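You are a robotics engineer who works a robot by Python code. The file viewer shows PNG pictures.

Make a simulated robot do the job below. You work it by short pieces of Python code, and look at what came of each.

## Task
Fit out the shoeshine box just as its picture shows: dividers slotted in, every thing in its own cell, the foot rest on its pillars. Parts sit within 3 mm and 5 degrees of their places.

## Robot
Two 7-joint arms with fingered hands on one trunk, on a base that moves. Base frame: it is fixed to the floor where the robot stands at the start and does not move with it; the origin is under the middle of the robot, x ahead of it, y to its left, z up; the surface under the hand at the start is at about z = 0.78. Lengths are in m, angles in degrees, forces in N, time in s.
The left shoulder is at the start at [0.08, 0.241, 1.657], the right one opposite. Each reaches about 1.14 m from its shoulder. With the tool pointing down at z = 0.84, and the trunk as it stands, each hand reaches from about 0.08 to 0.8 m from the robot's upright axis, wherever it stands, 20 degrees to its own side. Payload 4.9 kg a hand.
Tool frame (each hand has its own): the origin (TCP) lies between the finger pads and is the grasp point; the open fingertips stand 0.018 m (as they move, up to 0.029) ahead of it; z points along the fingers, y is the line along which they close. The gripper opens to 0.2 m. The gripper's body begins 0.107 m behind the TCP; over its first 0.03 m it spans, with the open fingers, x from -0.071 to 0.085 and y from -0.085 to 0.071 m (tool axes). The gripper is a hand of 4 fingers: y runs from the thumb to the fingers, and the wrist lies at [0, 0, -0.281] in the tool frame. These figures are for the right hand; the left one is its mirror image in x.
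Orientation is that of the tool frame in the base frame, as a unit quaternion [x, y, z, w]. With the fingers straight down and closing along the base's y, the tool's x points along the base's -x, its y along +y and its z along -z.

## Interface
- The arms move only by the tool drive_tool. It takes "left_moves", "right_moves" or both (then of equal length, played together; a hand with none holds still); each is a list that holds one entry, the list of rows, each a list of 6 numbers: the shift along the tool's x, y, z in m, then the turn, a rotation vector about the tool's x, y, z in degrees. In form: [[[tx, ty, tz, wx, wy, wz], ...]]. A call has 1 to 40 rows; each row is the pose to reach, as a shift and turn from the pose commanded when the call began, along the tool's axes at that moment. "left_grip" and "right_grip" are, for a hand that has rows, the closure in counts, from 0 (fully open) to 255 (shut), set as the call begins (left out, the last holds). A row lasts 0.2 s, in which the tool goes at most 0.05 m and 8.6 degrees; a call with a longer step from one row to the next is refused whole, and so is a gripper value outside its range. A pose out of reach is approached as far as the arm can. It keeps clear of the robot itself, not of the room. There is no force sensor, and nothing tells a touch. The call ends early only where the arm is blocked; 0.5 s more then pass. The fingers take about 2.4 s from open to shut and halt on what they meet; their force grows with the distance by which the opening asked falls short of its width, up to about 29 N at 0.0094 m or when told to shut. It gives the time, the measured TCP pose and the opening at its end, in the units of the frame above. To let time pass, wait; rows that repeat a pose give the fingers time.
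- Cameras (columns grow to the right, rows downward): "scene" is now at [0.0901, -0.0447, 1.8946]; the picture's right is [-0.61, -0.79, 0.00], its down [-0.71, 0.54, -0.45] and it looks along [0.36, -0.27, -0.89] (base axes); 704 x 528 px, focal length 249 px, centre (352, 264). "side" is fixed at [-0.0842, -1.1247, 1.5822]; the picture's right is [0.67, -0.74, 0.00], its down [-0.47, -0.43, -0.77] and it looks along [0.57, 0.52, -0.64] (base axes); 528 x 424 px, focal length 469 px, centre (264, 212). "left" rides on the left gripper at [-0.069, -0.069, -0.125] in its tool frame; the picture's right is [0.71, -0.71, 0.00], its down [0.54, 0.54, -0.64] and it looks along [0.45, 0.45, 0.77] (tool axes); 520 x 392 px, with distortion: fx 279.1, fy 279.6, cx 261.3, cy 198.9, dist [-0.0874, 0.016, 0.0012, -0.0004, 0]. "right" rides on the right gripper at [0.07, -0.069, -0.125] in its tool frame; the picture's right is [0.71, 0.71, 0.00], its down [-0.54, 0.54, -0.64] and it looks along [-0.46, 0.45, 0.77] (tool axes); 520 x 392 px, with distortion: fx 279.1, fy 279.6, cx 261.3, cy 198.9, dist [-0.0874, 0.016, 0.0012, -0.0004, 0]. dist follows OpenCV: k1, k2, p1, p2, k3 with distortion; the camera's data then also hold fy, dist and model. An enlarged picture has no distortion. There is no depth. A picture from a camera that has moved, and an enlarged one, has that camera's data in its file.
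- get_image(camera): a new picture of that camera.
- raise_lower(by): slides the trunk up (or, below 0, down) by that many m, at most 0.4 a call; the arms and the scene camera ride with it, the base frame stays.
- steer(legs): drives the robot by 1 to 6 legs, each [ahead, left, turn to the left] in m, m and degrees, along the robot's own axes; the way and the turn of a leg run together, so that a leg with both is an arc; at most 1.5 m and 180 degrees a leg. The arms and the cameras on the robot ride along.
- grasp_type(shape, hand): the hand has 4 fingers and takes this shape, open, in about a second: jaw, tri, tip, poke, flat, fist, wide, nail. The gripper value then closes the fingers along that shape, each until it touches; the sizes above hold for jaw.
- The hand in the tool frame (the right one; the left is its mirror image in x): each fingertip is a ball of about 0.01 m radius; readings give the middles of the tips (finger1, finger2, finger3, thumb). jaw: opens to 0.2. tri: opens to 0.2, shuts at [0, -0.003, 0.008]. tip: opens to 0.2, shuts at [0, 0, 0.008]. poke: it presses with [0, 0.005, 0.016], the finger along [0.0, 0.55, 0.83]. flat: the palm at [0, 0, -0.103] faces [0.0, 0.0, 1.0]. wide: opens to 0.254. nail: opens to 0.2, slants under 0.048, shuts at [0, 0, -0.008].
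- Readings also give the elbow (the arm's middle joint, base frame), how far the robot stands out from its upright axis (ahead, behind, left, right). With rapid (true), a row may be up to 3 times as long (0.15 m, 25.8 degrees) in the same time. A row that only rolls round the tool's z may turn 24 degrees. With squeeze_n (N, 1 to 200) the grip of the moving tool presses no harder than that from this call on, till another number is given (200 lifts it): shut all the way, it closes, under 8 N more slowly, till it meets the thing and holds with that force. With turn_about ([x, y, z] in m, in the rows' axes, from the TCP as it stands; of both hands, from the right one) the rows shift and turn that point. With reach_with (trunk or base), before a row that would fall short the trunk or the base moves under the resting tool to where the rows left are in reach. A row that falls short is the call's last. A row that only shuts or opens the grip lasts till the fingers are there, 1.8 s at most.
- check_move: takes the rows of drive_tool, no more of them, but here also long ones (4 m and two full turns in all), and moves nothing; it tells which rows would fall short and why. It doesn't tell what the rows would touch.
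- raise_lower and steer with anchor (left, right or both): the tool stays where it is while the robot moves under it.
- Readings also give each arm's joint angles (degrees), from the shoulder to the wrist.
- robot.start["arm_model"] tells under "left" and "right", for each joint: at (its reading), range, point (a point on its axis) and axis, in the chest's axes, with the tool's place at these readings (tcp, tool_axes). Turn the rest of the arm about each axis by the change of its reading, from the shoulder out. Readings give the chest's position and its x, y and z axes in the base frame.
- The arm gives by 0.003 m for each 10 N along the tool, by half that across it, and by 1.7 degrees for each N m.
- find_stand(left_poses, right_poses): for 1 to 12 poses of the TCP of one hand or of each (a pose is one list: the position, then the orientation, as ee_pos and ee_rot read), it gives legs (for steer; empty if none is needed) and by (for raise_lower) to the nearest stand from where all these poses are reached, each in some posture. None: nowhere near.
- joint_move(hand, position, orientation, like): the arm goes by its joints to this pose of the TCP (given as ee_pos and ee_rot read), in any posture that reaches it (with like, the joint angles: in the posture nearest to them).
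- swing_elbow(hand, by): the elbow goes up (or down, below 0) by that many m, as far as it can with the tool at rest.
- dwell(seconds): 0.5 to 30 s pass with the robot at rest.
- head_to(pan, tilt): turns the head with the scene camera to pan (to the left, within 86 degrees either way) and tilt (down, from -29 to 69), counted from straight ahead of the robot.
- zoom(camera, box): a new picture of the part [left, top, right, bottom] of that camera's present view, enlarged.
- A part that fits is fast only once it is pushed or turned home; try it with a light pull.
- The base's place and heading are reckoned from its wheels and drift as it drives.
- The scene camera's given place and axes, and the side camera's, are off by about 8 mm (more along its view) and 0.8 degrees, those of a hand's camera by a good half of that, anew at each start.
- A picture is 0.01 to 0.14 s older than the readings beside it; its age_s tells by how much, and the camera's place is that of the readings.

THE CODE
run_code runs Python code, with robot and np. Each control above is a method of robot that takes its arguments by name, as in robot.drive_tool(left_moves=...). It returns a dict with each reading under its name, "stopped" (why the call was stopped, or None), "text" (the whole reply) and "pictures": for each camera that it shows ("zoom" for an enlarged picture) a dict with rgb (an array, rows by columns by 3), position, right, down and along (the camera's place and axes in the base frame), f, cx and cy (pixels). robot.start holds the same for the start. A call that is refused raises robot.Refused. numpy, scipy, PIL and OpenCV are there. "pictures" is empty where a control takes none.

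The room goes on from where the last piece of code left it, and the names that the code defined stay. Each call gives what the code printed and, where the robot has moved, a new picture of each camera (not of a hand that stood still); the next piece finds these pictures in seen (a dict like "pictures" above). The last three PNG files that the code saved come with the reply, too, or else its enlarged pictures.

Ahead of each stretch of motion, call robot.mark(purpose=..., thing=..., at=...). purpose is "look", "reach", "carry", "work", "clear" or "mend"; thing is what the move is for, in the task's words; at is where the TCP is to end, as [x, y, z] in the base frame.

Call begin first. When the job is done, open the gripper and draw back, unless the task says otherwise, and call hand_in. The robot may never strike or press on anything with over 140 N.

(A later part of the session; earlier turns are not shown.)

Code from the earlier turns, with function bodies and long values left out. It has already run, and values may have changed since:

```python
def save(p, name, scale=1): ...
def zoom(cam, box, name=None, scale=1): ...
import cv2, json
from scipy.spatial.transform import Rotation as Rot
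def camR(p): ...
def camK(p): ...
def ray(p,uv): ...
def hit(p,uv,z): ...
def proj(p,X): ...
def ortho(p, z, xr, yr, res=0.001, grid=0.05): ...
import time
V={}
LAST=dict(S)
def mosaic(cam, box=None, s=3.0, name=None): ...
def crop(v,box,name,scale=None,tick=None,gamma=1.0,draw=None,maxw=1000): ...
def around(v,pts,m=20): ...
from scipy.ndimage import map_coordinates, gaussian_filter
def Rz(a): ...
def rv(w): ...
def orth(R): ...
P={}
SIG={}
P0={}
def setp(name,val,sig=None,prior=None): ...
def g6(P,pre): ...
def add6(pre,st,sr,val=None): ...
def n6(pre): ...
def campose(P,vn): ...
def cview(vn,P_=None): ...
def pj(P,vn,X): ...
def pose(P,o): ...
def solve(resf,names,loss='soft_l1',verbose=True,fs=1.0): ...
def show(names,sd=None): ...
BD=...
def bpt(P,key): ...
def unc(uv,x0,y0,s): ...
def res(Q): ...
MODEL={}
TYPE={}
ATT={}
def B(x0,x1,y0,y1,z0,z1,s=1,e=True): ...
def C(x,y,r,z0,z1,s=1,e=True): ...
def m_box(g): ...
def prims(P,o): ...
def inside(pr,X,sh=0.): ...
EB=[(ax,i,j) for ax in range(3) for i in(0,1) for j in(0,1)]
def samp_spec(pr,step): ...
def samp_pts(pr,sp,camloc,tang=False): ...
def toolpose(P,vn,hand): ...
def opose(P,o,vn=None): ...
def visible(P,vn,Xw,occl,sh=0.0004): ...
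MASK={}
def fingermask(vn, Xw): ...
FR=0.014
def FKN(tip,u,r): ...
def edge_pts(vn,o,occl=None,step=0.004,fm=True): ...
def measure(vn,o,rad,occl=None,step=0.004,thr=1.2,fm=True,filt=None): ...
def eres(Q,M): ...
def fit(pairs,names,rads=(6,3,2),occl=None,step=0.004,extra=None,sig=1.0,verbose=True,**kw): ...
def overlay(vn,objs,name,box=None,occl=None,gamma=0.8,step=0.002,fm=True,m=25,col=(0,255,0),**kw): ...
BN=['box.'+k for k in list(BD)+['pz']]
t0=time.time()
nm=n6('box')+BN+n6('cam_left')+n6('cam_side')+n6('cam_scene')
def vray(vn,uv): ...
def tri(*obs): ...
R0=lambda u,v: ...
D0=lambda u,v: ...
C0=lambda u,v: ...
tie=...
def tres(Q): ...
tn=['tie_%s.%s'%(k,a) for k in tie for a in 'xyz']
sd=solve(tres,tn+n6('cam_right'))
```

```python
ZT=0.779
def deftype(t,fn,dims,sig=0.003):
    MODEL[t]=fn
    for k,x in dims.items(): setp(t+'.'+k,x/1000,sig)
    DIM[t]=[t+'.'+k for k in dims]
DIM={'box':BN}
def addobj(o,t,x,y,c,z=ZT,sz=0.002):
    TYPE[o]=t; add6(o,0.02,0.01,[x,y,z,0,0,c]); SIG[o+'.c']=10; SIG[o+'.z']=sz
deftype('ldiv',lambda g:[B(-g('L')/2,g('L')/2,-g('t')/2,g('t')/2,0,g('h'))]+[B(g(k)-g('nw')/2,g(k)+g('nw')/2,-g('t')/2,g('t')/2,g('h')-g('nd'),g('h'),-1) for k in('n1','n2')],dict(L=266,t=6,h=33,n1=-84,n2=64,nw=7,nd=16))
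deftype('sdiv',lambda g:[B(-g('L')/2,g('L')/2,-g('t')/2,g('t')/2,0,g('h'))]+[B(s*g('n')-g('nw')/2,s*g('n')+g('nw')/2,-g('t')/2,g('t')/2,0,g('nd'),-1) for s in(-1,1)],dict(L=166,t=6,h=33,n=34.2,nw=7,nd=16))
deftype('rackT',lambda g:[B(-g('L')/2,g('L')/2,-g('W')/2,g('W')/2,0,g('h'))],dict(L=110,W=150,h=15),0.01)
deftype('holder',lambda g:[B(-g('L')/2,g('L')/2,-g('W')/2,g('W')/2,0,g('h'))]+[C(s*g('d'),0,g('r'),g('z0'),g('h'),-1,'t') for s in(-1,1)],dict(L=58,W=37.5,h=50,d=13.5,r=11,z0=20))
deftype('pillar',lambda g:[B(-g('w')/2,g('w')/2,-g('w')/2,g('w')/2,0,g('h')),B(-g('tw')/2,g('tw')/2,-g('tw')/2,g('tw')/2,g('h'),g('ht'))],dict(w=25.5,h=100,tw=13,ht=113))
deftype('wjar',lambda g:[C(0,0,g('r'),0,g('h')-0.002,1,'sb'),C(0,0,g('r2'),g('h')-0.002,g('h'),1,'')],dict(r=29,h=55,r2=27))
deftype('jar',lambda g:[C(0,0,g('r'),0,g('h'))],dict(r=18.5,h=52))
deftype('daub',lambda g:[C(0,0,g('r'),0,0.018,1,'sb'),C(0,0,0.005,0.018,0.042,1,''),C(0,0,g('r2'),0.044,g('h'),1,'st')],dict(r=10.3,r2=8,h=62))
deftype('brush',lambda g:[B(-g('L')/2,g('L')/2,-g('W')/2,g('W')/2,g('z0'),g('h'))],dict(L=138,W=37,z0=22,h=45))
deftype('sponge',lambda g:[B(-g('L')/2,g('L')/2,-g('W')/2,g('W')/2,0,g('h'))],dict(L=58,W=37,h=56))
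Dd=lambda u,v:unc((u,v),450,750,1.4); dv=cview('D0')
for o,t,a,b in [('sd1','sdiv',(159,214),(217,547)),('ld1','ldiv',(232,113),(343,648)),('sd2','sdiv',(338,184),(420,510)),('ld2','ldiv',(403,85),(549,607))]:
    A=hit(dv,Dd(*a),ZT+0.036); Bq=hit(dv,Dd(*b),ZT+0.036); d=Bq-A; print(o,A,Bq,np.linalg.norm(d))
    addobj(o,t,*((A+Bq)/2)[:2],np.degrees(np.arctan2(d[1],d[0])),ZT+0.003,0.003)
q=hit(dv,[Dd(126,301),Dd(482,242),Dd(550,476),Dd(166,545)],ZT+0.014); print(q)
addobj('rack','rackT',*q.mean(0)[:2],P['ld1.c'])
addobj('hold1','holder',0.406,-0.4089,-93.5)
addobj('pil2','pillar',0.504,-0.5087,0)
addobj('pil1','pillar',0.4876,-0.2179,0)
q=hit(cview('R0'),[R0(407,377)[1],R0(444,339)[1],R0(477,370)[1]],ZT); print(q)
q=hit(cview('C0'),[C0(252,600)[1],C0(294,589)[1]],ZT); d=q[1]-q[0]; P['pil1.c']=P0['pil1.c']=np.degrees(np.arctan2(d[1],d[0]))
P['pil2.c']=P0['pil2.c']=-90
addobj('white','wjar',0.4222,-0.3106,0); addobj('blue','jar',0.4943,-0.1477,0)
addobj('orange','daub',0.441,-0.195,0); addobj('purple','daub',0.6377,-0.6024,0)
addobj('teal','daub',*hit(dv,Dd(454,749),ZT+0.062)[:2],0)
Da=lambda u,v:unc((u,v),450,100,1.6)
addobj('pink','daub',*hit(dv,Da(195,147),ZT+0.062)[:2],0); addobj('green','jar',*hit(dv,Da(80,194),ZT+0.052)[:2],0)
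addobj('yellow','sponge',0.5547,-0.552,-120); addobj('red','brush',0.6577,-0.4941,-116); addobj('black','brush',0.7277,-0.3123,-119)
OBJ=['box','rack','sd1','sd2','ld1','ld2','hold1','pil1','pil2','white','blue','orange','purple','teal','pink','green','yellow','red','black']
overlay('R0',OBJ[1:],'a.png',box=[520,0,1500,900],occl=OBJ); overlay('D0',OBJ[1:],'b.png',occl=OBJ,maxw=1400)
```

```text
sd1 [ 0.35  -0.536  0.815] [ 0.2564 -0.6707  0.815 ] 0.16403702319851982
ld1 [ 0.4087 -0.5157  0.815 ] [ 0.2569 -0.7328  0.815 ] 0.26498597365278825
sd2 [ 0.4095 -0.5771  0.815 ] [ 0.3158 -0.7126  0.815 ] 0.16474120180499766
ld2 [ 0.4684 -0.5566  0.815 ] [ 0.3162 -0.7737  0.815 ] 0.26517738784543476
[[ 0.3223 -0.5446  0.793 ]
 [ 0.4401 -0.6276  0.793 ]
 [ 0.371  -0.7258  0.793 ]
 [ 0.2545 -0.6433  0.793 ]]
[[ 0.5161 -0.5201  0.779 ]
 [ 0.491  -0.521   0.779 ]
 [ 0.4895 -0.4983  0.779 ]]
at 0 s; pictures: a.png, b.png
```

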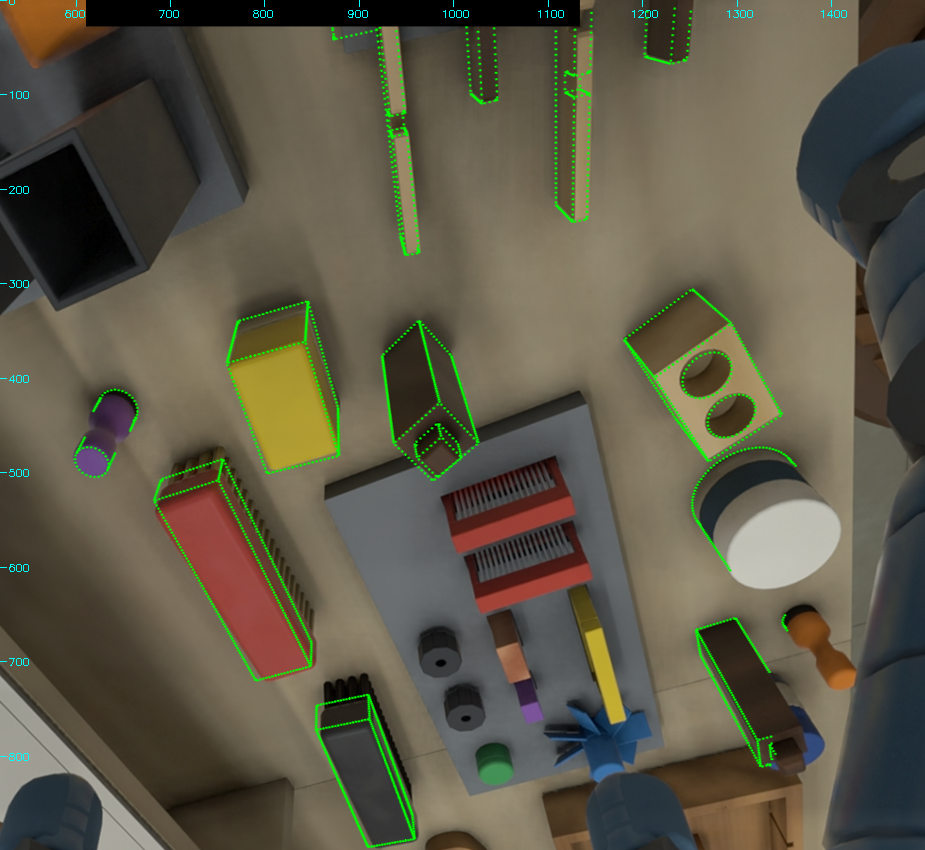

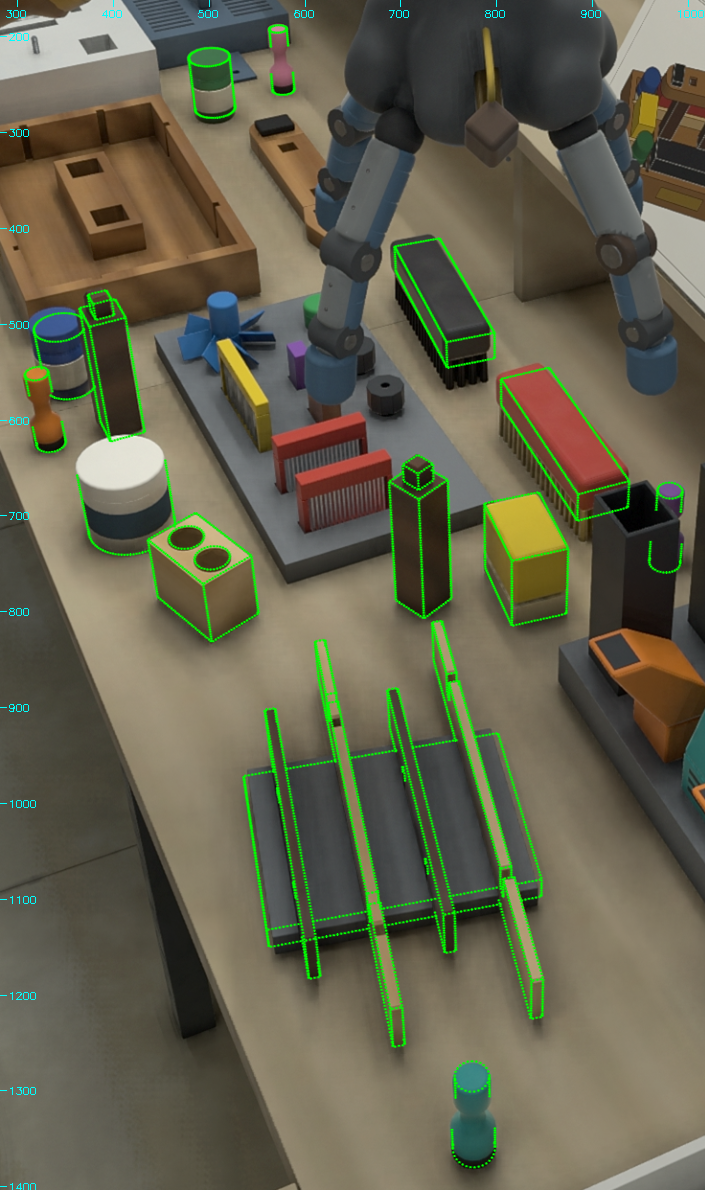

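```python
P['ld1.c']+=180; P0['ld1.c']+=180
FR=0.011
t0=time.time()
nm=n6('hold1')+DIM['holder']; sd=fit([(v,'hold1') for v in('R0','D0','C0')],nm,rads=(5,3,2),occl=OBJ,step=0.002); show(nm,sd)
nm=n6('pil1')+n6('pil2')+DIM['pillar']; sd=fit([(v,o) for v in('R0','D0','C0') for o in('pil1','pil2')]+[('L0','pil1')],nm,rads=(5,3,2),occl=OBJ,step=0.003); show(nm,sd)
nm=n6('rack')+DIM['rackT']; sd=fit([(v,'rack') for v in('R0','D0')],nm,rads=(8,4,2),occl=OBJ); show(nm,sd)
nm=n6('ld1')+n6('ld2')+DIM['ldiv']; sd=fit([(v,o) for v in('R0','D0','C0') for o in('ld1','ld2')],nm,rads=(4,3,2),occl=OBJ,step=0.002); show(nm,sd)
nm=n6('sd1')+n6('sd2')+DIM['sdiv'][:3]; sd=fit([(v,o) for v in('R0','D0') for o in('sd1','sd2')],nm,rads=(4,3,2),occl=OBJ,step=0.002); show(nm,sd)
print(time.time()-t0)
nm=n6('hold1')+DIM['holder']+n6('pil1')+n6('pil2')+DIM['pillar']+n6('box')+BN+n6('cam_left')+n6('cam_right')+n6('cam_side')+n6('cam_scene')+n6('ld1')+n6('ld2')+DIM['ldiv']
pairs=[(v,o) for v in('R0','D0','C0') for o in('pil1','pil2','hold1','ld1','ld2','box')]+[('L0','pil1'),('L0','box')]
def flat(Q): return np.array([(Q[o+'.z']-Q['box.z'])/0.0001 for o in('pil1','pil2','hold1')])
sd=fit(pairs,nm,rads=(3,2),occl=OBJ,step=0.004,extra=flat); show(nm,sd); print(time.time()-t0)
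```

```text
R0/hold1:279,0.36 D0/hold1:282,0.21 C0/hold1:286,0.48
hold1.x=405.90(0.05) hold1.y=-408.86(0.06) hold1.z=777.53(0.18) hold1.a=0.00(0.01) hold1.b=0.00(0.01) hold1.c=-93.84(0.10) holder.L=58.02(0.13) holder.W=38.09(0.09) holder.h=49.82(0.18) holder.d=14.01(0.08) holder.r=11.39(0.06) holder.z0=20.00(3.00)
R0/pil1:174,0.57 R0/pil2:180,0.14 D0/pil1:172,0.83 D0/pil2:172,0.34 C0/pil1:185,0.27 C0/pil2:178,0.26 L0/pil1:67,0.75
pil1.x=487.30(0.06) pil1.y=-215.33(0.07) pil1.z=778.04(0.25) pil1.a=0.00(0.01) pil1.b=0.00(0.01) pil1.c=-105.00(0.20) pil2.x=503.26(0.06) pil2.y=-509.07(0.08) pil2.z=779.71(0.24) pil2.a=-0.00(0.01) pil2.b=0.00(0.01) pil2.c=-89.53(0.21) pillar.w=25.44(0.05) pillar.h=98.69(0.25) pillar.tw=13.28(0.13) pillar.ht=111.87(0.32)
R0/rack:10,0.59 D0/rack:168,0.12
rack.x=348.01(0.34) rack.y=-632.03(0.39) rack.z=782.18(0.95) rack.a=0.00(0.01) rack.b=-0.00(0.01) rack.c=-124.82(0.09) rackT.L=120.62(0.20) rackT.W=147.64(0.18) rackT.h=7.44(0.78)
R0/ld1:139,0.21 R0/ld2:153,0.29 D0/ld1:444,0.16 D0/ld2:424,0.16 C0/ld1:26,0.82 C0/ld2:132,0.57
ld1.x=331.88(0.10) ld1.y=-624.93(0.14) ld1.z=783.40(0.40) ld1.a=-0.00(0.01) ld1.b=-0.00(0.01) ld1.c=55.12(0.02) ld2.x=390.97(0.10) ld2.y=-666.41(0.13) ld2.z=784.04(0.42) ld2.a=0.00(0.01) ld2.b=-0.00(0.01) ld2.c=-124.88(0.02) ldiv.L=267.15(0.28) ldiv.t=5.96(0.04) ldiv.h=32.90(0.39) ldiv.n1=-84.06(0.22) ldiv.n2=64.61(0.23) ldiv.nw=8.01(0.29) ldiv.nd=17.35(0.60)
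R0/sd1:44,0.26 R0/sd2:53,0.21 D0/sd1:276,0.43 D0/sd2:266,0.28
sd1.x=302.63(0.13) sd1.y=-603.28(0.18) sd1.z=782.74(0.45) sd1.a=-0.00(0.01) sd1.b=-0.00(0.01) sd1.c=-124.93(0.05) sd2.x=362.00(0.15) sd2.y=-645.03(0.18) sd2.z=783.03(0.56) sd2.a=-0.00(0.01) sd2.b=0.00(0.01) sd2.c=-124.79(0.04) sdiv.L=165.36(0.41) sdiv.t=5.84(0.06) sdiv.h=33.61(0.46)
12.315698385238647
R0/pil1:133,0.23 R0/pil2:135,0.12 R0/hold1:135,0.15 R0/ld1:71,0.16 R0/ld2:79,0.24 R0/box:546,0.20 D0/pil1:129,0.26 D0/pil2:129,0.31 D0/hold1:136,0.15 D0/ld1:226,0.16 D0/ld2:223,0.13 D0/box:967,0.18 C0/pil1:140,0.14 C0/pil2:133,0.27 C0/hold1:139,0.15 C0/ld1:28,0.51 C0/ld2:66,0.23 C0/box:503,0.14 L0/pil1:71,0.26 L0/box:860,0.21
hold1.x=407.61(1.94) hold1.y=-408.12(1.94) hold1.z=777.65(0.96) hold1.a=0.00(0.01) hold1.b=0.00(0.01) hold1.c=-93.84(0.21) holder.L=58.14(0.24) holder.W=37.97(0.15) holder.h=49.71(0.29) holder.d=14.03(0.11) holder.r=11.42(0.08) holder.z0=20.00(3.00) pil1.x=488.49(2.02) pil1.y=-214.75(2.02) pil1.z=778.91(0.96) pil1.a=0.00(0.01) pil1.b=0.00(0.01) pil1.c=-106.37(0.26) pil2.x=505.14(1.96) pil2.y=-507.98(1.95) pil2.z=779.71(0.95) pil2.a=-0.00(0.01) pil2.b=-0.00(0.01) pil2.c=-89.42(0.30) pillar.w=25.44(0.09) pillar.h=98.23(0.37) pillar.tw=13.35(0.13) pillar.ht=111.31(0.43) box.x=647.05(2.36) box.y=4.03(2.35) box.z=781.14(0.99) box.a=-0.00(0.01) box.b=0.00(0.01) box.c=-113.79(0.17) box.L=282.13(0.84) box.W=182.09(0.53) box.H=40.92(0.27) box.t=11.72(0.05) box.fl=7.37(0.26) box.bx=-10.00(0.13) box.by=-0.06(0.04) box.bl=127.74(0.43) box.bw=43.77(0.15) box.bh=33.10(0.30) box.px1=-52.12(0.22) box.px2=32.03(0.18) box.ps=26.94(0.14) box.sx1=-84.08(0.28) box.sx2=63.97(0.23) box.sy1=-34.03(0.13) box.sy2=34.20(0.14) box.sw=6.95(0.10) box.sd=4.49(0.09) box.pz=10.32(0.79) cam_left.x=-3.57(2.21) cam_left.y=0.48(1.95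) cam_left.z=-1.43(1.69) cam_left.a=0.11(0.06) cam_left.b=0.26(0.13) cam_left.c=-0.18(0.14) cam_right.x=-0.43(2.05) cam_right.y=-2.50(1.64) cam_right.z=-2.37(1.77) cam_right.a=-0.04(0.04) cam_right.b=0.09(0.11) cam_right.c=-0.01(0.13) cam_side.x=-2.17(3.29) cam_side.y=2.53(1.59) cam_side.z=0.38(3.64) cam_side.a=-0.32(0.04) cam_side.b=0.09(0.13) cam_side.c=0.13(0.12) cam_scene.x=-0.30(2.77) cam_scene.y=8.84(2.59) cam_scene.z=10.66(3.48) cam_scene.a=-0.26(0.10) cam_scene.b=-0.08(0.10) cam_scene.c=0.14(0.15) ld1.x=333.96(2.06) ld1.y=-623.98(2.06) ld1.z=782.85(1.03) ld1.a=0.00(0.01) ld1.b=-0.00(0.01) ld1.c=55.15(0.17) ld2.x=393.24(2.08) ld2.y=-665.15(2.07) ld2.z=783.41(1.06) ld2.a=0.00(0.01) ld2.b=0.00(0.01) ld2.c=-124.86(0.17) ldiv.L=266.55(0.83) ldiv.t=5.97(0.05) ldiv.h=32.99(0.50) ldiv.n1=-83.74(0.36) ldiv.n2=64.44(0.32) ldiv.nw=7.70(0.37) ldiv.nd=17.11(0.66)
36.38513708114624
at 0 s; pictures: none, as the robot has not moved
```

```python
crop('D0',[700,0,1872,1536],'a.png',scale=0.7,gamma=0.8)
crop('C0',[200,0,1649,600],'b.png',scale=0.9,gamma=0.8)
zoom('side',[205,300,293,370],'c.png',1.8)
```

```text
at 0 s; pictures: a.png, b.png, c.png
```

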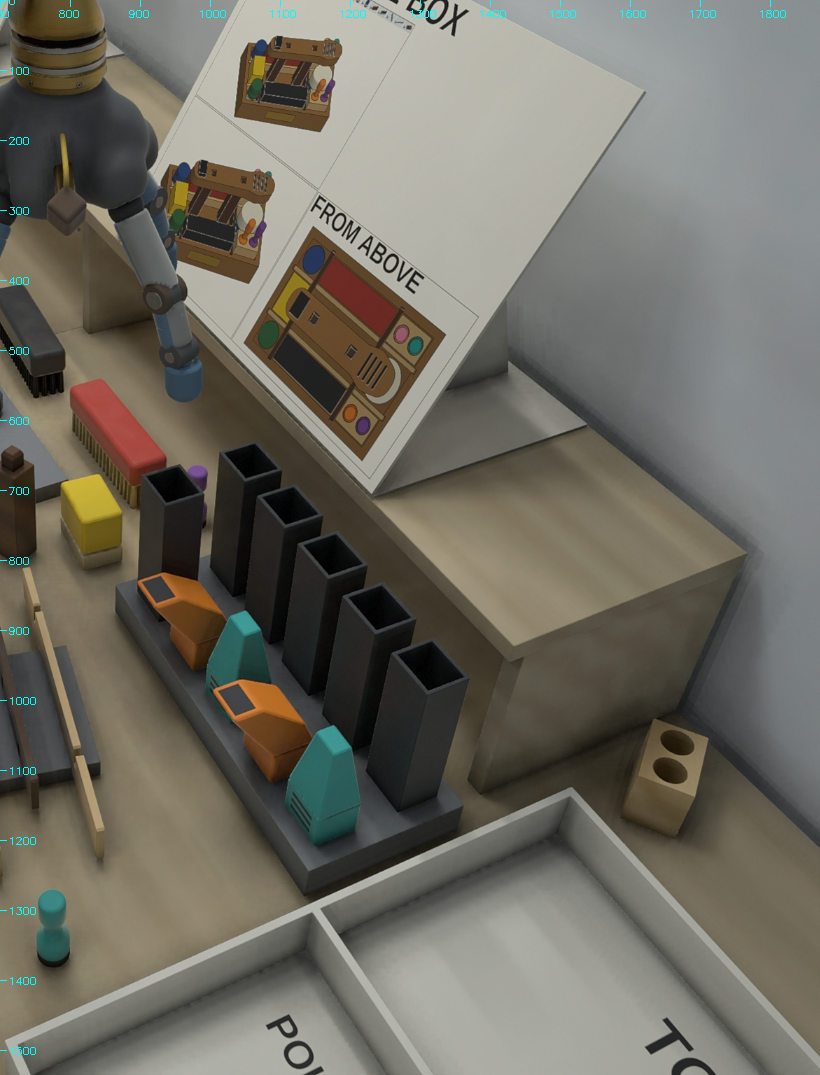

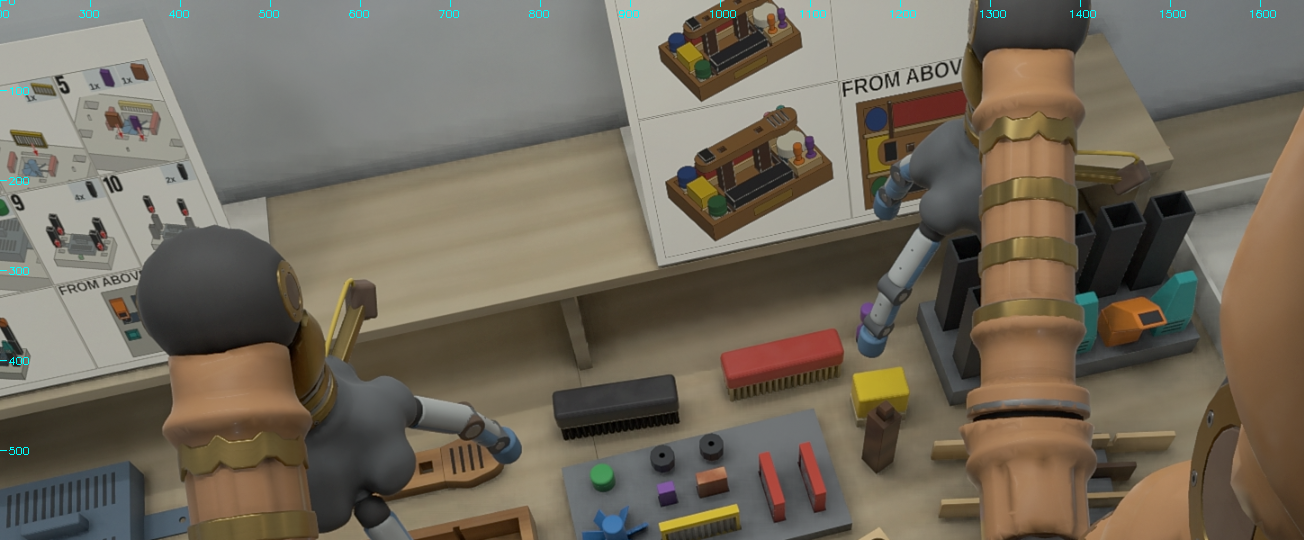

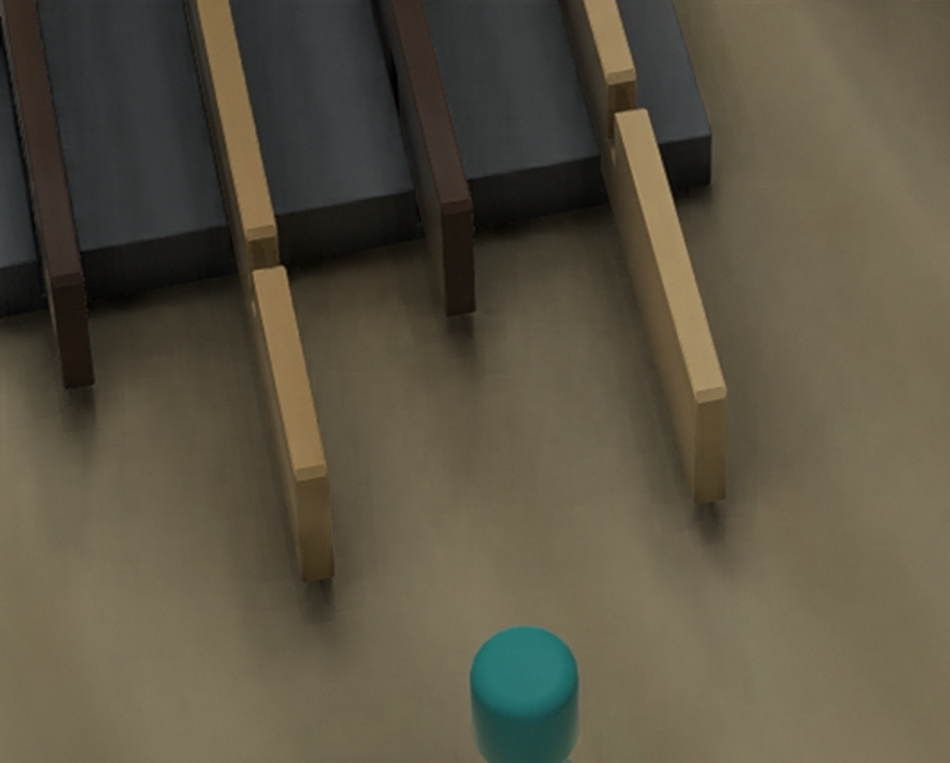

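```python
Da=lambda u,v:('D0',unc((u,v),700,0,0.7)); Cb=lambda u,v:('C0',unc((u,v),200,0,0.9))
dv=cview('D0'); cv_=cview('C0')
pts=dict(shelfFR=[Da(511,646),Cb(1171,158)],shelfBR=[Da(747,552),Cb(1105,34)],tube5=[Da(431,665),Cb(1169,204)],tube4=[Da(378,606),Cb(1121,215)],supp=[Da(89,333),Cb(583,369)],
  trayA=[Da(115,590),Cb(950,391)],trayB=[Da(306,870),Cb(1199,338)],tealtop=[Da(330,733),Cb(1186,276)],bin=[Da(571,788),Cb(1185,195)])
for k,ob in pts.items(): print(k,tri(*ob))
fe=hit(dv,[unc((0,490),300,500,1.4)*0+[301,665],unc((128,559),300,500,1.4)],ZT); print('front edge',fe)
fe2=hit(cv_,[C0(2,785)[1],C0(760,592)[1]],ZT); print(fe2, np.degrees(np.arctan2(*(fe2[1]-fe2[0])[1::-1])))
fe3=hit(cview('L0'),[np.array([270,450])/0.7,np.array([1215,77])/0.7],ZT); print(fe3, np.degrees(np.arctan2(*(fe3[1]-fe3[0])[1::-1])))
print('tubes',hit(dv,[Da(171,483)[1],Da(250,461)[1],Da(289,506)[1],Da(331,553)[1]],0.905))
q=hit(dv,[Da(655,719)[1],Da(709,738)[1],Da(696,797)[1],Da(639,778)[1]],ZT+0.05); print(q)
d=q[0]+q[1]-q[2]-q[3]; addobj('hold2','holder',*q.mean(0)[:2],np.degrees(np.arctan2(d[1],d[0])))
nm=n6('hold2'); sd=fit([('D0','hold2')],nm,rads=(5,3,2),step=0.002); show(nm,sd)
print('side table', hit(dv,[unc((322,797),0,0,1)*0+[0,0]],ZT))
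```

```text
shelfFR (array([ 0.5347, -0.9387,  0.9469]), np.float64(0.0013558611956083668))
shelfBR (array([ 0.7178, -1.0183,  0.951 ]), np.float64(0.0013025913052103547))
tube5 (array([ 0.4978, -0.9034,  0.9316]), np.float64(0.00038204640849967856))
tube4 (array([ 0.5184, -0.8492,  0.9336]), np.float64(7.266750985367856e-05))
supp (array([ 0.8156, -0.3157,  0.7706]), np.float64(0.0002842529381173389))
trayA (array([ 0.512 , -0.6205,  0.8027]), np.float64(0.002279340619808824))
trayB (array([ 0.3902, -0.895 ,  0.8088]), np.float64(8.193507226689755e-05))
tealtop (array([ 0.4305, -0.8739,  0.8983]), np.float64(0.0003075601805128646))
bin (array([ 0.5329, -1.003 ,  0.8521]), np.float64(0.0022432571745723655))
front edge [[ 0.4004 -0.2139  0.779 ]
 [ 0.3069 -0.4309  0.779 ]]
[[ 0.477  -0.0237  0.779 ]
 [ 0.3034 -0.4378  0.779 ]] -112.75473180377699
[[ 0.6395  0.3737  0.779 ]
 [ 0.3535 -0.3427  0.779 ]] -111.76304717266031
tubes [[ 0.5512 -0.6409  0.905 ]
 [ 0.6157 -0.6709  0.905 ]
 [ 0.5915 -0.7266  0.905 ]
 [ 0.5688 -0.7809  0.905 ]]
[[ 0.6536 -1.0168  0.829 ]
 [ 0.6628 -1.053   0.829 ]
 [ 0.6063 -1.0669  0.829 ]
 [ 0.5953 -1.0309  0.829 ]]
D0/hold2:286,0.09
hold2.x=628.71(0.90) hold2.y=-1040.90(0.11) hold2.z=780.67(0.96) hold2.a=-0.00(0.01) hold2.b=0.00(0.01) hold2.c=13.51(0.11)
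side table [0.8974 1.0601 0.779 ]
at 0 s; pictures: none, as the robot has not moved
```

```python
LOG=[]
def upd(r):
    global LAST
    LAST=dict(LAST); LAST.update({k:v for k,v in r.items() if k!='pictures'}); LOG.append({k:v for k,v in r.items() if k!='pictures'})
    if r.get('stopped'): print('STOPPED:',r['stopped'])
    return r
robot.mark(purpose='reach',thing='long divider',at=[0.35,-0.69,0.96])
r=upd(robot.steer(legs=[[0.113,0.028,-23]])); print(r['text'])
r=upd(robot.raise_lower(by=-0.09)); print(r['text'])
r=upd(robot.head_to(pan=5,tilt=60))
r=upd(robot.grasp_type(shape='tip',hand='right')); print(r['text'])
```

```text
t: 2.1
left_ee_pos: [0.6413, -0.2578, 1.0944]
left_ee_rot: [0.199, 0.98, 0.001, -0.002]
left_width: 0.1999
left_shape: jaw
left_fingertips: [[-0.1098, 0.0005, 0.0087], [-0.0005, 0.1101, 0.007], [0.1099, -0.0005, 0.0083], [0.0001, -0.1092, 0.0083]]
left_joint angles: [-30.4, 18.3, 2.3, 96.0, -0.8, -114.2, 117.9]
left_elbow: [0.3886, 0.0519, 1.2427]
right_ee_pos: [0.3478, -0.7213, 1.0623]
right_ee_rot: [0.199, 0.98, 0.001, -0.001]
right_width: 0.2
right_shape: jaw
right_fingertips: [[0.109, 0.0006, 0.007], [-0.0004, 0.1089, 0.008], [-0.1091, 0.0001, 0.0077], [0.0002, -0.1101, 0.0076]]
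right_joint angles: [38.5, 12.2, 0.4, 100.0, 0.0, -112.2, -128.9]
right_elbow: [0.1584, -0.3681, 1.2295]
trunk travel left (down, up): [-0.675, 0.165]
robot x, y, heading: [0.1155, 0.005, -23.0]
stands out: [0.708, 0.3, 0.344, 0.698]
chest position: [0.1169, -0.0025, 1.6578]
chest axes: [[0.9211, -0.3894, -0.0041], [0.3894, 0.9211, 0.0021], [0.0029, -0.0035, 1.0]]
head pan, tilt: [-37.5, 63.1]
t: 3.8
left_ee_pos: [0.6403, -0.2571, 1.0046]
left_ee_rot: [0.199, 0.98, 0.001, -0.001]
left_width: 0.1999
left_shape: jaw
left_fingertips: [[-0.1098, 0.0005, 0.0087], [-0.0005, 0.1101, 0.007], [0.1099, -0.0005, 0.0083], [0.0001, -0.1092, 0.0083]]
left_joint angles: [-30.1, 18.3, 2.0, 96.0, -0.7, -114.2, 118.0]
left_elbow: [0.3874, 0.0539, 1.1578]
right_ee_pos: [0.3483, -0.7217, 0.9743]
right_ee_rot: [0.199, 0.98, 0.001, 0.0]
right_width: 0.2
right_shape: jaw
right_fingertips: [[0.109, 0.0006, 0.007], [-0.0004, 0.1089, 0.008], [-0.1091, 0.0001, 0.0077], [0.0002, -0.1101, 0.0076]]
right_joint angles: [38.5, 12.2, 0.4, 100.1, 0.0, -112.1, -128.9]
right_elbow: [0.1576, -0.3686, 1.1408]
trunk travel left (down, up): [-0.585, 0.255]
robot x, y, heading: [0.1155, 0.0051, -23.0]
stands out: [0.707, 0.3, 0.345, 0.697]
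chest position: [0.1162, -0.0012, 1.567]
chest axes: [[0.9211, -0.3893, -0.0032], [0.3893, 0.9211, 0.0018], [0.0023, -0.0029, 1.0]]
head pan, tilt: [-37.5, 63.1]
t: 6.2
left_ee_pos: [0.6396, -0.256, 1.0037]
left_ee_rot: [0.199, 0.98, 0.001, -0.001]
left_width: 0.1999
left_shape: jaw
left_fingertips: [[-0.1098, 0.0005, 0.0087], [-0.0005, 0.1101, 0.007], [0.1099, -0.0005, 0.0083], [0.0001, -0.1092, 0.0083]]
left_joint angles: [-30.2, 18.3, 2.0, 95.9, -0.7, -114.1, 118.0]
left_elbow: [0.3874, 0.0539, 1.1578]
right_ee_pos: [0.347, -0.7214, 0.9734]
right_ee_rot: [0.199, 0.98, 0.001, 0.0]
right_width: 0.2
right_shape: tip
right_fingertips: [[0.1444, -0.0003, -0.0116], [-0.0004, 0.1089, 0.008], [-0.1454, 0.0003, -0.0119], [0.0002, -0.1101, 0.0076]]
right_joint angles: [38.5, 12.2, 0.4, 100.0, 0.0, -112.1, -128.9]
right_elbow: [0.1576, -0.3686, 1.1408]
trunk travel left (down, up): [-0.585, 0.255]
robot x, y, heading: [0.1155, 0.0051, -23.0]
stands out: [0.708, 0.3, 0.345, 0.698]
chest position: [0.1163, -0.0013, 1.5669]
chest axes: [[0.9211, -0.3893, -0.0033], [0.3893, 0.9211, 0.0018], [0.0024, -0.003, 1.0]]
head pan, tilt: [5.0, 60.0]
at 6 s; pictures: scene, right, left, side
```

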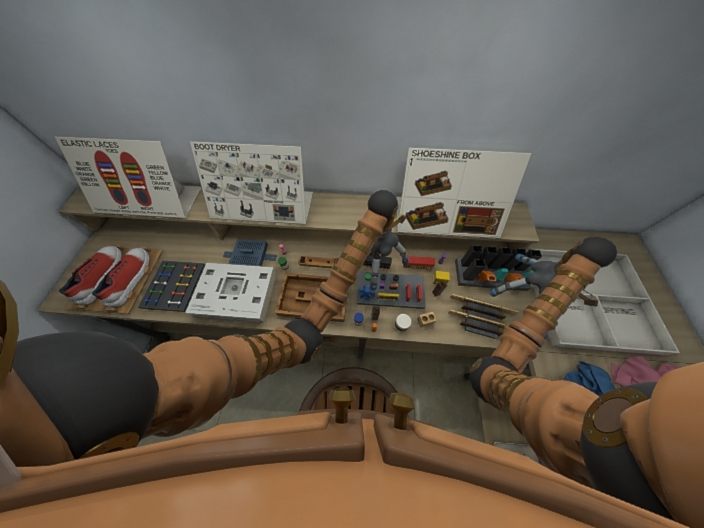

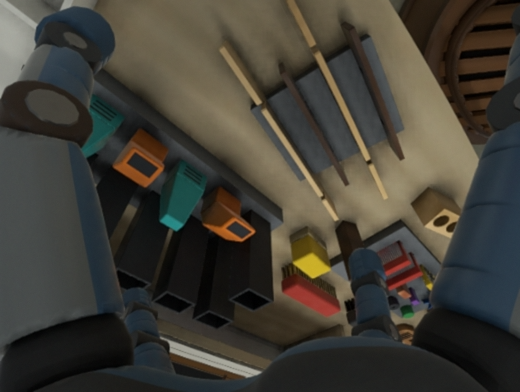

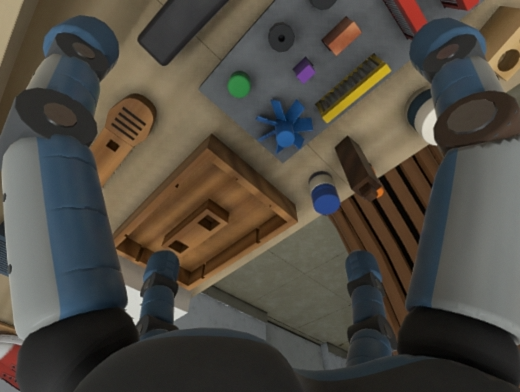

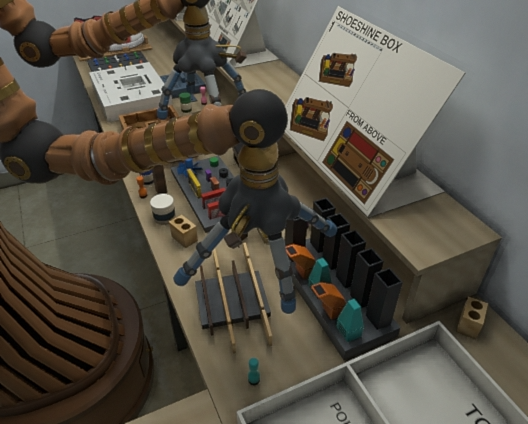

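```python
class Rec(dict):
    def __init__(s,*a): super().__init__(*a); s.used=set()
    def __getitem__(s,k): s.used.add(k); return super().__getitem__(k)
    def get(s,k,d=None): s.used.add(k); return super().get(k,d)
def gn(blocks,names,iters=6,verbose=False):
    """blocks: list of (fn(Q)->residual, cauchy scale or None)"""
    names=list(dict.fromkeys(names)); idx={n:i for i,n in enumerate(names)}; sc=np.array([SIG.get(n,1.0) for n in names]); N=len(names)
    deps=[]
    for f,_ in blocks:
        Q=Rec(P); f(Q); deps.append([n for n in Q.used if n in idx])
    for it in range(iters):
        H=np.eye(N); g=-(np.array([P[n]-P0[n] for n in names])/sc)
        for (f,fs),dp in zip(blocks,deps):
            if not dp: continue
            r=f(P); J=np.zeros((len(r),len(dp)))
            for j,n in enumerate(dp):
                h=1e-3 if n[-2:] in('.a','.b','.c') else 1e-6
                x=P[n]; P[n]=x+h; J[:,j]=(f(P)-r)/h*sc[idx[n]]; P[n]=x
            w=np.ones(len(r)) if fs is None else 1/(1+(r/fs)**2)
            ii=[idx[n] for n in dp]; H[np.ix_(ii,ii)]+=J.T@(J*w[:,None]); g[ii]-=J.T@(w*r)
        dx=np.linalg.solve(H,g)
        for n,d,s in zip(names,dx,sc): P[n]+=d*s
        if dx@H@dx<0.05: break
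    gn.cov=np.linalg.inv(H)*np.outer(sc,sc); gn.names=names
    return dict(zip(names,np.sqrt(np.diag(gn.cov))))
def fit(pairs,names,rads=(6,3,2),occl=None,step=0.004,extra=None,sig=1.0,verbose=True,iters=5,**kw):
    for rad in rads:
        Ms=[measure(vn,o,rad,occl,step,**kw) for vn,o in pairs]; Ms=[m for m in Ms if m]
        bl=[((lambda Q,m=m:eres(Q,m)/sig),max(0.5,rad/4)/sig) for m in Ms]+([(extra,None)] if extra else [])
        sd=gn(bl,names,iters)
    if verbose: print(' '.join('%s/%s:%d,%.2f'%(m['vn'],m['o'],len(m['sp']),np.median(np.abs(eres(P,m)/m['w']))) for m in Ms))
    fit.Ms=Ms
    return sd
def campose(P,vn):
    v=V[vn]
    if 'rawo' not in v: v['rawo']=orth(v['raw'][1])
    o=v['raw'][0]; R=v['rawo']
    d=g6(P,'cam_'+v['cam']); o=o+R@d[:3]; R=R@rv(d[3:])
    if 'v_'+vn+'.x' in P:
        e=g6(P,'v_'+vn); o=o+e[:3]; R=rv(e[3:])@R
    if v.get('st') is not None and v['cam']!='side':
        e=g6(P,'st%d'%v['st']); Rs=rv(e[3:]); o=Rs@o+e[:3]; R=Rs@R
    return o,R
for k in('L0','R0','C0'): V[k]['st']=0
add6('st0',0.01,0.02); SIG['st0.z']=0.0003; SIG['st0.c']=1.0
t0=time.time()
mosaic('left',[90,0,450,300],3,'L1'); mosaic('right',[90,0,470,340],3,'R1'); mosaic('scene',[220,225,580,345],5,'C1'); mosaic('side',[120,80,370,330],4,'D1')
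for vn in('L0','R0','C0','L1','R1','C1'): add6('v_'+vn,0.0006,0.08)
for vn in('L0','R0','L1','R1'):
    h=V[vn]['cam']; p,R=toolpose(P,vn,h); print(vn,(V[vn]['position']-p)@R, Rot.from_matrix(R.T@orth(camR(V[vn]))).as_euler('ZXZ',degrees=True))
print(time.time()-t0)
overlay('L1',OBJ,'a.png',occl=OBJ); overlay('R1',OBJ,'b.png',occl=OBJ); overlay('C1',OBJ,'c.png',occl=OBJ,maxw=1300)
```

```text
L0 [-0.0673 -0.0719 -0.1265] [ 134.9045   39.9777 -179.9365]
R0 [ 0.0709 -0.0685 -0.1243] [-135.0393   39.9967 -179.9505]
L1 [-0.0689 -0.0721 -0.1253] [135.0202  40.0672 179.9641]
R1 [ 0.069  -0.0699 -0.125 ] [-135.1754   39.942  -179.8465]
20.53107786178589
at 6 s; pictures: a.png, b.png, c.png
```

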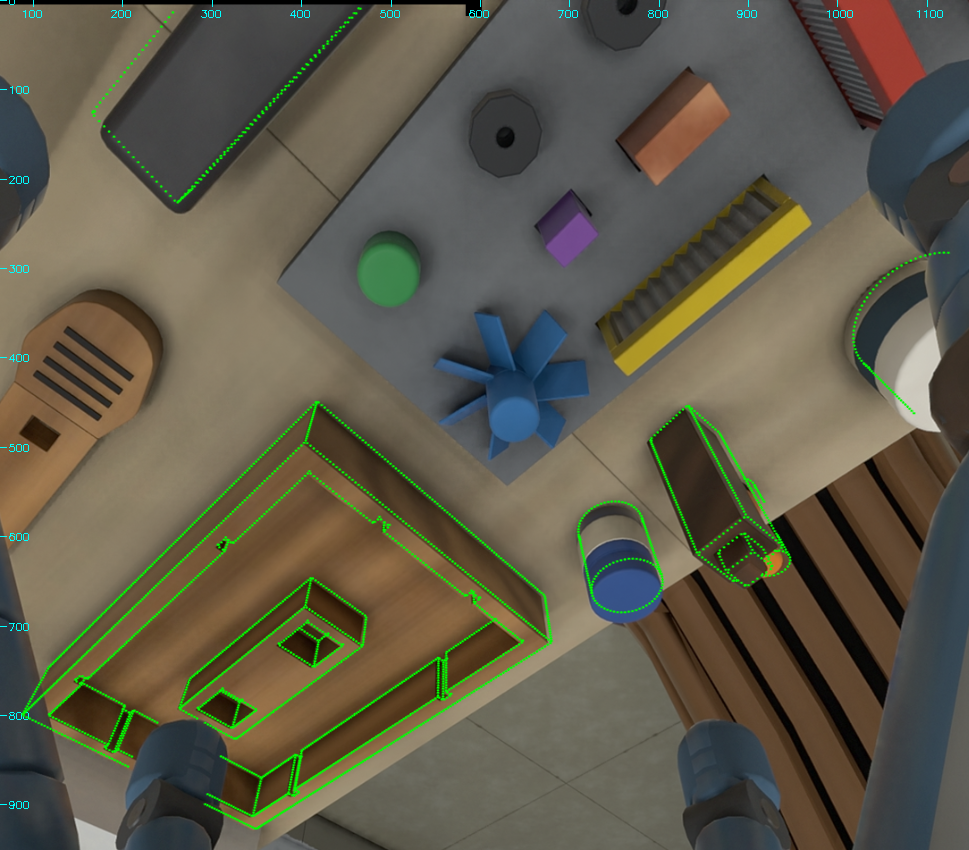

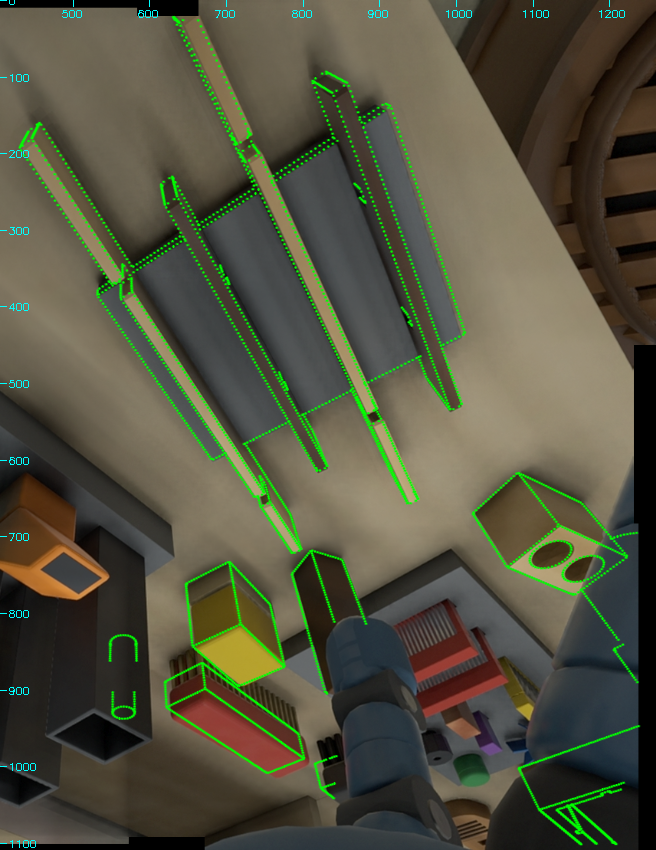

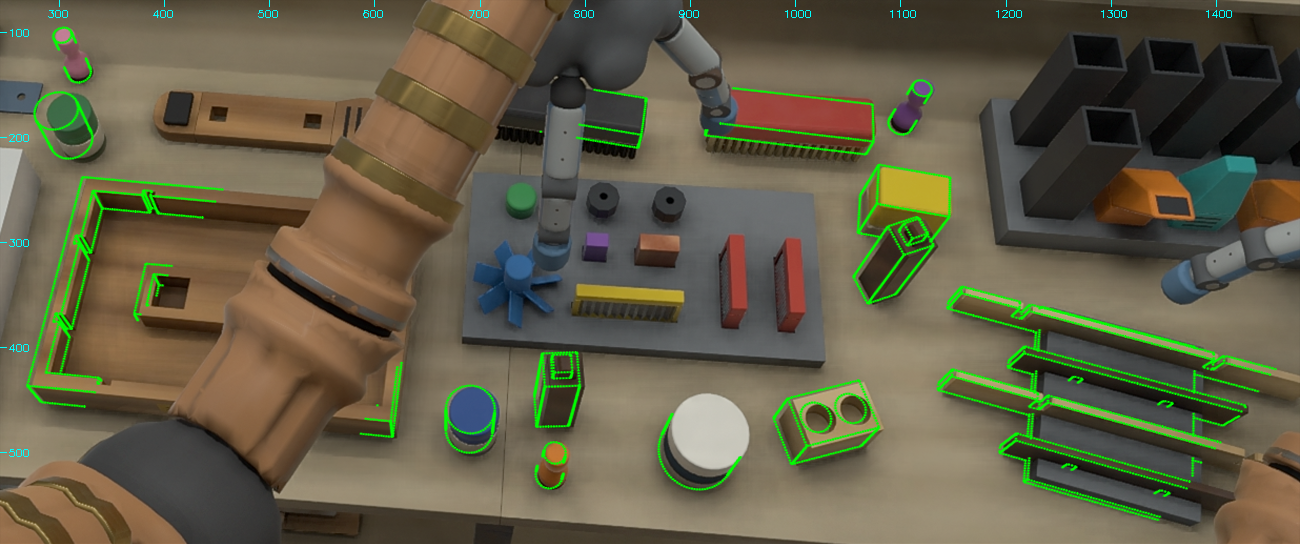

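```python
MASK['R1']=[[(1150,700),(1250,560),(1250,1120),(1000,1120),(1080,950)],[(815,790),(910,790),(980,1100),(830,1100)]]
MASK['L1']=[[(1020,50),(1200,50),(1200,400),(1100,330),(1020,200)]]
t0=time.time()
cams=n6('cam_left')+n6('cam_right')+n6('cam_side')+n6('cam_scene')
vw=sum([n6('v_'+vn) for vn in('L0','R0','C0','L1','R1','C1')],[])
good=['box','hold1','pil1','pil2','ld1','ld2','sd1','sd2']
objn=sum([n6(o) for o in good],[])+BN+DIM['holder']+DIM['pillar']+DIM['ldiv']+DIM['sdiv']
pairs=[(v,o) for v in('R0','D0','C0','C1') for o in good]+[('L0','pil1'),('L0','box'),('L1','box'),('L1','pil1')]+[('R1',o) for o in('hold1','pil2','ld1','ld2','sd1','sd2')]
def flat(Q): return np.array([(Q[o+'.z']-Q['box.z'])/0.0005 for o in('pil1','pil2','hold1')]+[(Q[o+'.z']-Q['ld1.z'])/0.0002 for o in('ld2','sd1','sd2')])
sd=fit(pairs,cams+vw+n6('st0'),rads=(6,3),occl=OBJ,step=0.006,extra=flat,verbose=False)
sd=fit(pairs,cams+vw+n6('st0')+objn,rads=(3,2),occl=OBJ,step=0.004,extra=flat); show(cams+n6('st0')+vw,sd); show(objn,sd); print(time.time()-t0)
pz=mosaic('side',[160,80,345,325],5,'D1h'); crop('D1h',[0,0,2000,2000],'a.png',gamma=0.7,maxw=1250)
```

```text
R0/box:631,0.23 R0/hold1:136,0.16 R0/pil1:133,0.22 R0/pil2:134,0.22 R0/ld1:72,0.16 R0/ld2:79,0.30 R0/sd1:17,0.60 R0/sd2:28,0.24 D0/box:956,0.16 D0/hold1:137,0.17 D0/pil1:130,0.28 D0/pil2:129,0.33 D0/ld1:226,0.17 D0/ld2:220,0.13 D0/sd1:140,0.39 D0/sd2:134,0.35 C0/box:511,0.12 C0/hold1:139,0.14 C0/pil1:140,0.14 C0/pil2:133,0.27 C0/ld1:28,0.54 C0/ld2:66,0.29 C0/sd2:6,0.17 C1/box:426,0.17 C1/hold1:140,0.15 C1/pil1:137,0.13 C1/pil2:133,0.31 C1/ld1:159,0.17 C1/ld2:202,0.16 C1/sd1:101,0.18 C1/sd2:134,0.07 L0/pil1:78,0.22 L0/box:863,0.26 L1/box:936,0.14 L1/pil1:129,0.22 R1/hold1:70,0.18 R1/pil2:52,0.22 R1/ld1:212,0.25 R1/ld2:226,0.13 R1/sd1:131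,0.42 R1/sd2:134,0.42
cam_left.x=-3.44(1.70) cam_left.y=-1.74(1.43) cam_left.z=-2.93(1.53) cam_left.a=0.22(0.07) cam_left.b=0.31(0.11) cam_left.c=-0.09(0.12) cam_right.x=-1.91(1.85) cam_right.y=-2.38(1.49) cam_right.z=-0.63(1.57) cam_right.a=-0.03(0.07) cam_right.b=0.03(0.11) cam_right.c=0.07(0.13) cam_side.x=-1.60(2.78) cam_side.y=2.42(1.36) cam_side.z=4.01(3.04) cam_side.a=-0.35(0.03) cam_side.b=0.13(0.12) cam_side.c=0.19(0.10) cam_scene.x=-0.86(1.71) cam_scene.y=5.39(1.80) cam_scene.z=14.88(2.50) cam_scene.a=-0.32(0.08) cam_scene.b=-0.09(0.10) cam_scene.c=0.20(0.14) st0.x=-1.04(0.92) st0.y=-0.32(0.92) st0.z=-0.05(0.27) st0.a=-0.00(0.02) st0.b=0.01(0.02) st0.c=0.02(0.06) v_L0.x=0.41(0.54) v_L0.y=0.53(0.53) v_L0.z=-0.69(0.47) v_L0.a=0.03(0.06) v_L0.b=0.02(0.06) v_L0.c=-0.02(0.06) v_R0.x=-0.20(0.54) v_R0.y=-0.30(0.53) v_R0.z=0.34(0.48) v_R0.a=-0.03(0.06) v_R0.b=0.00(0.06) v_R0.c=0.00(0.06) v_C0.x=-0.22(0.58) v_C0.y=-0.23(0.58) v_C0.z=0.13(0.52) v_C0.a=-0.01(0.06) v_C0.b=0.01(0.06) v_C0.c=-0.01(0.06) v_L1.x=-0.41(0.53) v_L1.y=-0.40(0.53) v_L1.z=0.73(0.47) v_L1.a=-0.05(0.06) v_L1.b=-0.00(0.06) v_L1.c=0.04(0.06) v_R1.x=0.24(0.54) v_R1.y=0.10(0.53) v_R1.z=-0.38(0.48) v_R1.a=0.03(0.06) v_R1.b=-0.01(0.06) v_R1.c=-0.00(0.06) v_C1.x=0.16(0.58) v_C1.y=0.29(0.58) v_C1.z=-0.24(0.51) v_C1.a=0.02(0.06) v_C1.b=-0.00(0.06) v_C1.c=0.01(0.06)
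box.x=648.33(1.79) box.y=1.35(1.86) box.z=779.69(0.86) box.a=-0.00(0.01) box.b=0.00(0.01) box.c=-113.86(0.15) hold1.x=408.86(1.48) hold1.y=-409.61(1.52) hold1.z=778.02(0.85) hold1.a=-0.00(0.01) hold1.b=0.00(0.01) hold1.c=-93.91(0.18) pil1.x=489.81(1.50) pil1.y=-216.91(1.55) pil1.z=778.98(0.86) pil1.a=0.00(0.01) pil1.b=0.00(0.01) pil1.c=-106.47(0.20) pil2.x=505.96(1.59) pil2.y=-509.25(1.64) pil2.z=779.83(0.85) pil2.a=-0.00(0.01) pil2.b=-0.00(0.01) pil2.c=-89.23(0.26) ld1.x=335.29(1.66) ld1.y=-624.52(1.69) ld1.z=783.02(0.86) ld1.a=-0.00(0.01) ld1.b=-0.00(0.01) ld1.c=55.07(0.15) ld2.x=394.33(1.72) ld2.y=-665.80(1.74) ld2.z=783.10(0.86) ld2.a=0.00(0.01) ld2.b=0.00(0.01) ld2.c=-124.91(0.15) sd1.x=305.47(1.63) sd1.y=-604.03(1.67) sd1.z=783.04(0.86) sd1.a=-0.00(0.01) sd1.b=-0.00(0.01) sd1.c=-125.06(0.15) sd2.x=364.87(1.69) sd2.y=-645.16(1.71) sd2.z=782.97(0.87) sd2.a=-0.00(0.01) sd2.b=0.00(0.01) sd2.c=-124.89(0.15) box.L=281.30(0.68) box.W=181.54(0.43) box.H=41.90(0.17) box.t=11.65(0.04) box.fl=8.44(0.16) box.bx=-10.09(0.10) box.by=-0.05(0.04) box.bl=127.47(0.35) box.bw=43.67(0.13) box.bh=33.83(0.19) box.px1=-52.10(0.17) box.px2=31.85(0.14) box.ps=26.83(0.11) box.sx1=-83.96(0.22) box.sx2=63.83(0.18) box.sy1=-33.95(0.11) box.sy2=34.06(0.11) box.sw=6.94(0.08) box.sd=4.49(0.07) box.pz=12.23(0.33) holder.L=58.04(0.20) holder.W=37.82(0.12) holder.h=49.32(0.21) holder.d=13.98(0.09) holder.r=11.37(0.06) holder.z0=20.00(3.00) pillar.w=25.40(0.07) pillar.h=97.80(0.29) pillar.tw=13.33(0.10) pillar.ht=110.84(0.34) ldiv.L=265.33(0.66) ldiv.t=5.97(0.04) ldiv.h=32.95(0.25) ldiv.n1=-83.78(0.25) ldiv.n2=64.00(0.21) ldiv.nw=7.30(0.17) ldiv.nd=17.09(0.41) sdiv.L=165.36(0.43) sdiv.t=5.87(0.05) sdiv.h=32.87(0.28) sdiv.n=34.29(0.33) sdiv.nw=7.38(0.63) sdiv.nd=16.51(0.72)
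15.719693422317505
at 6 s; pictures: a.png
```

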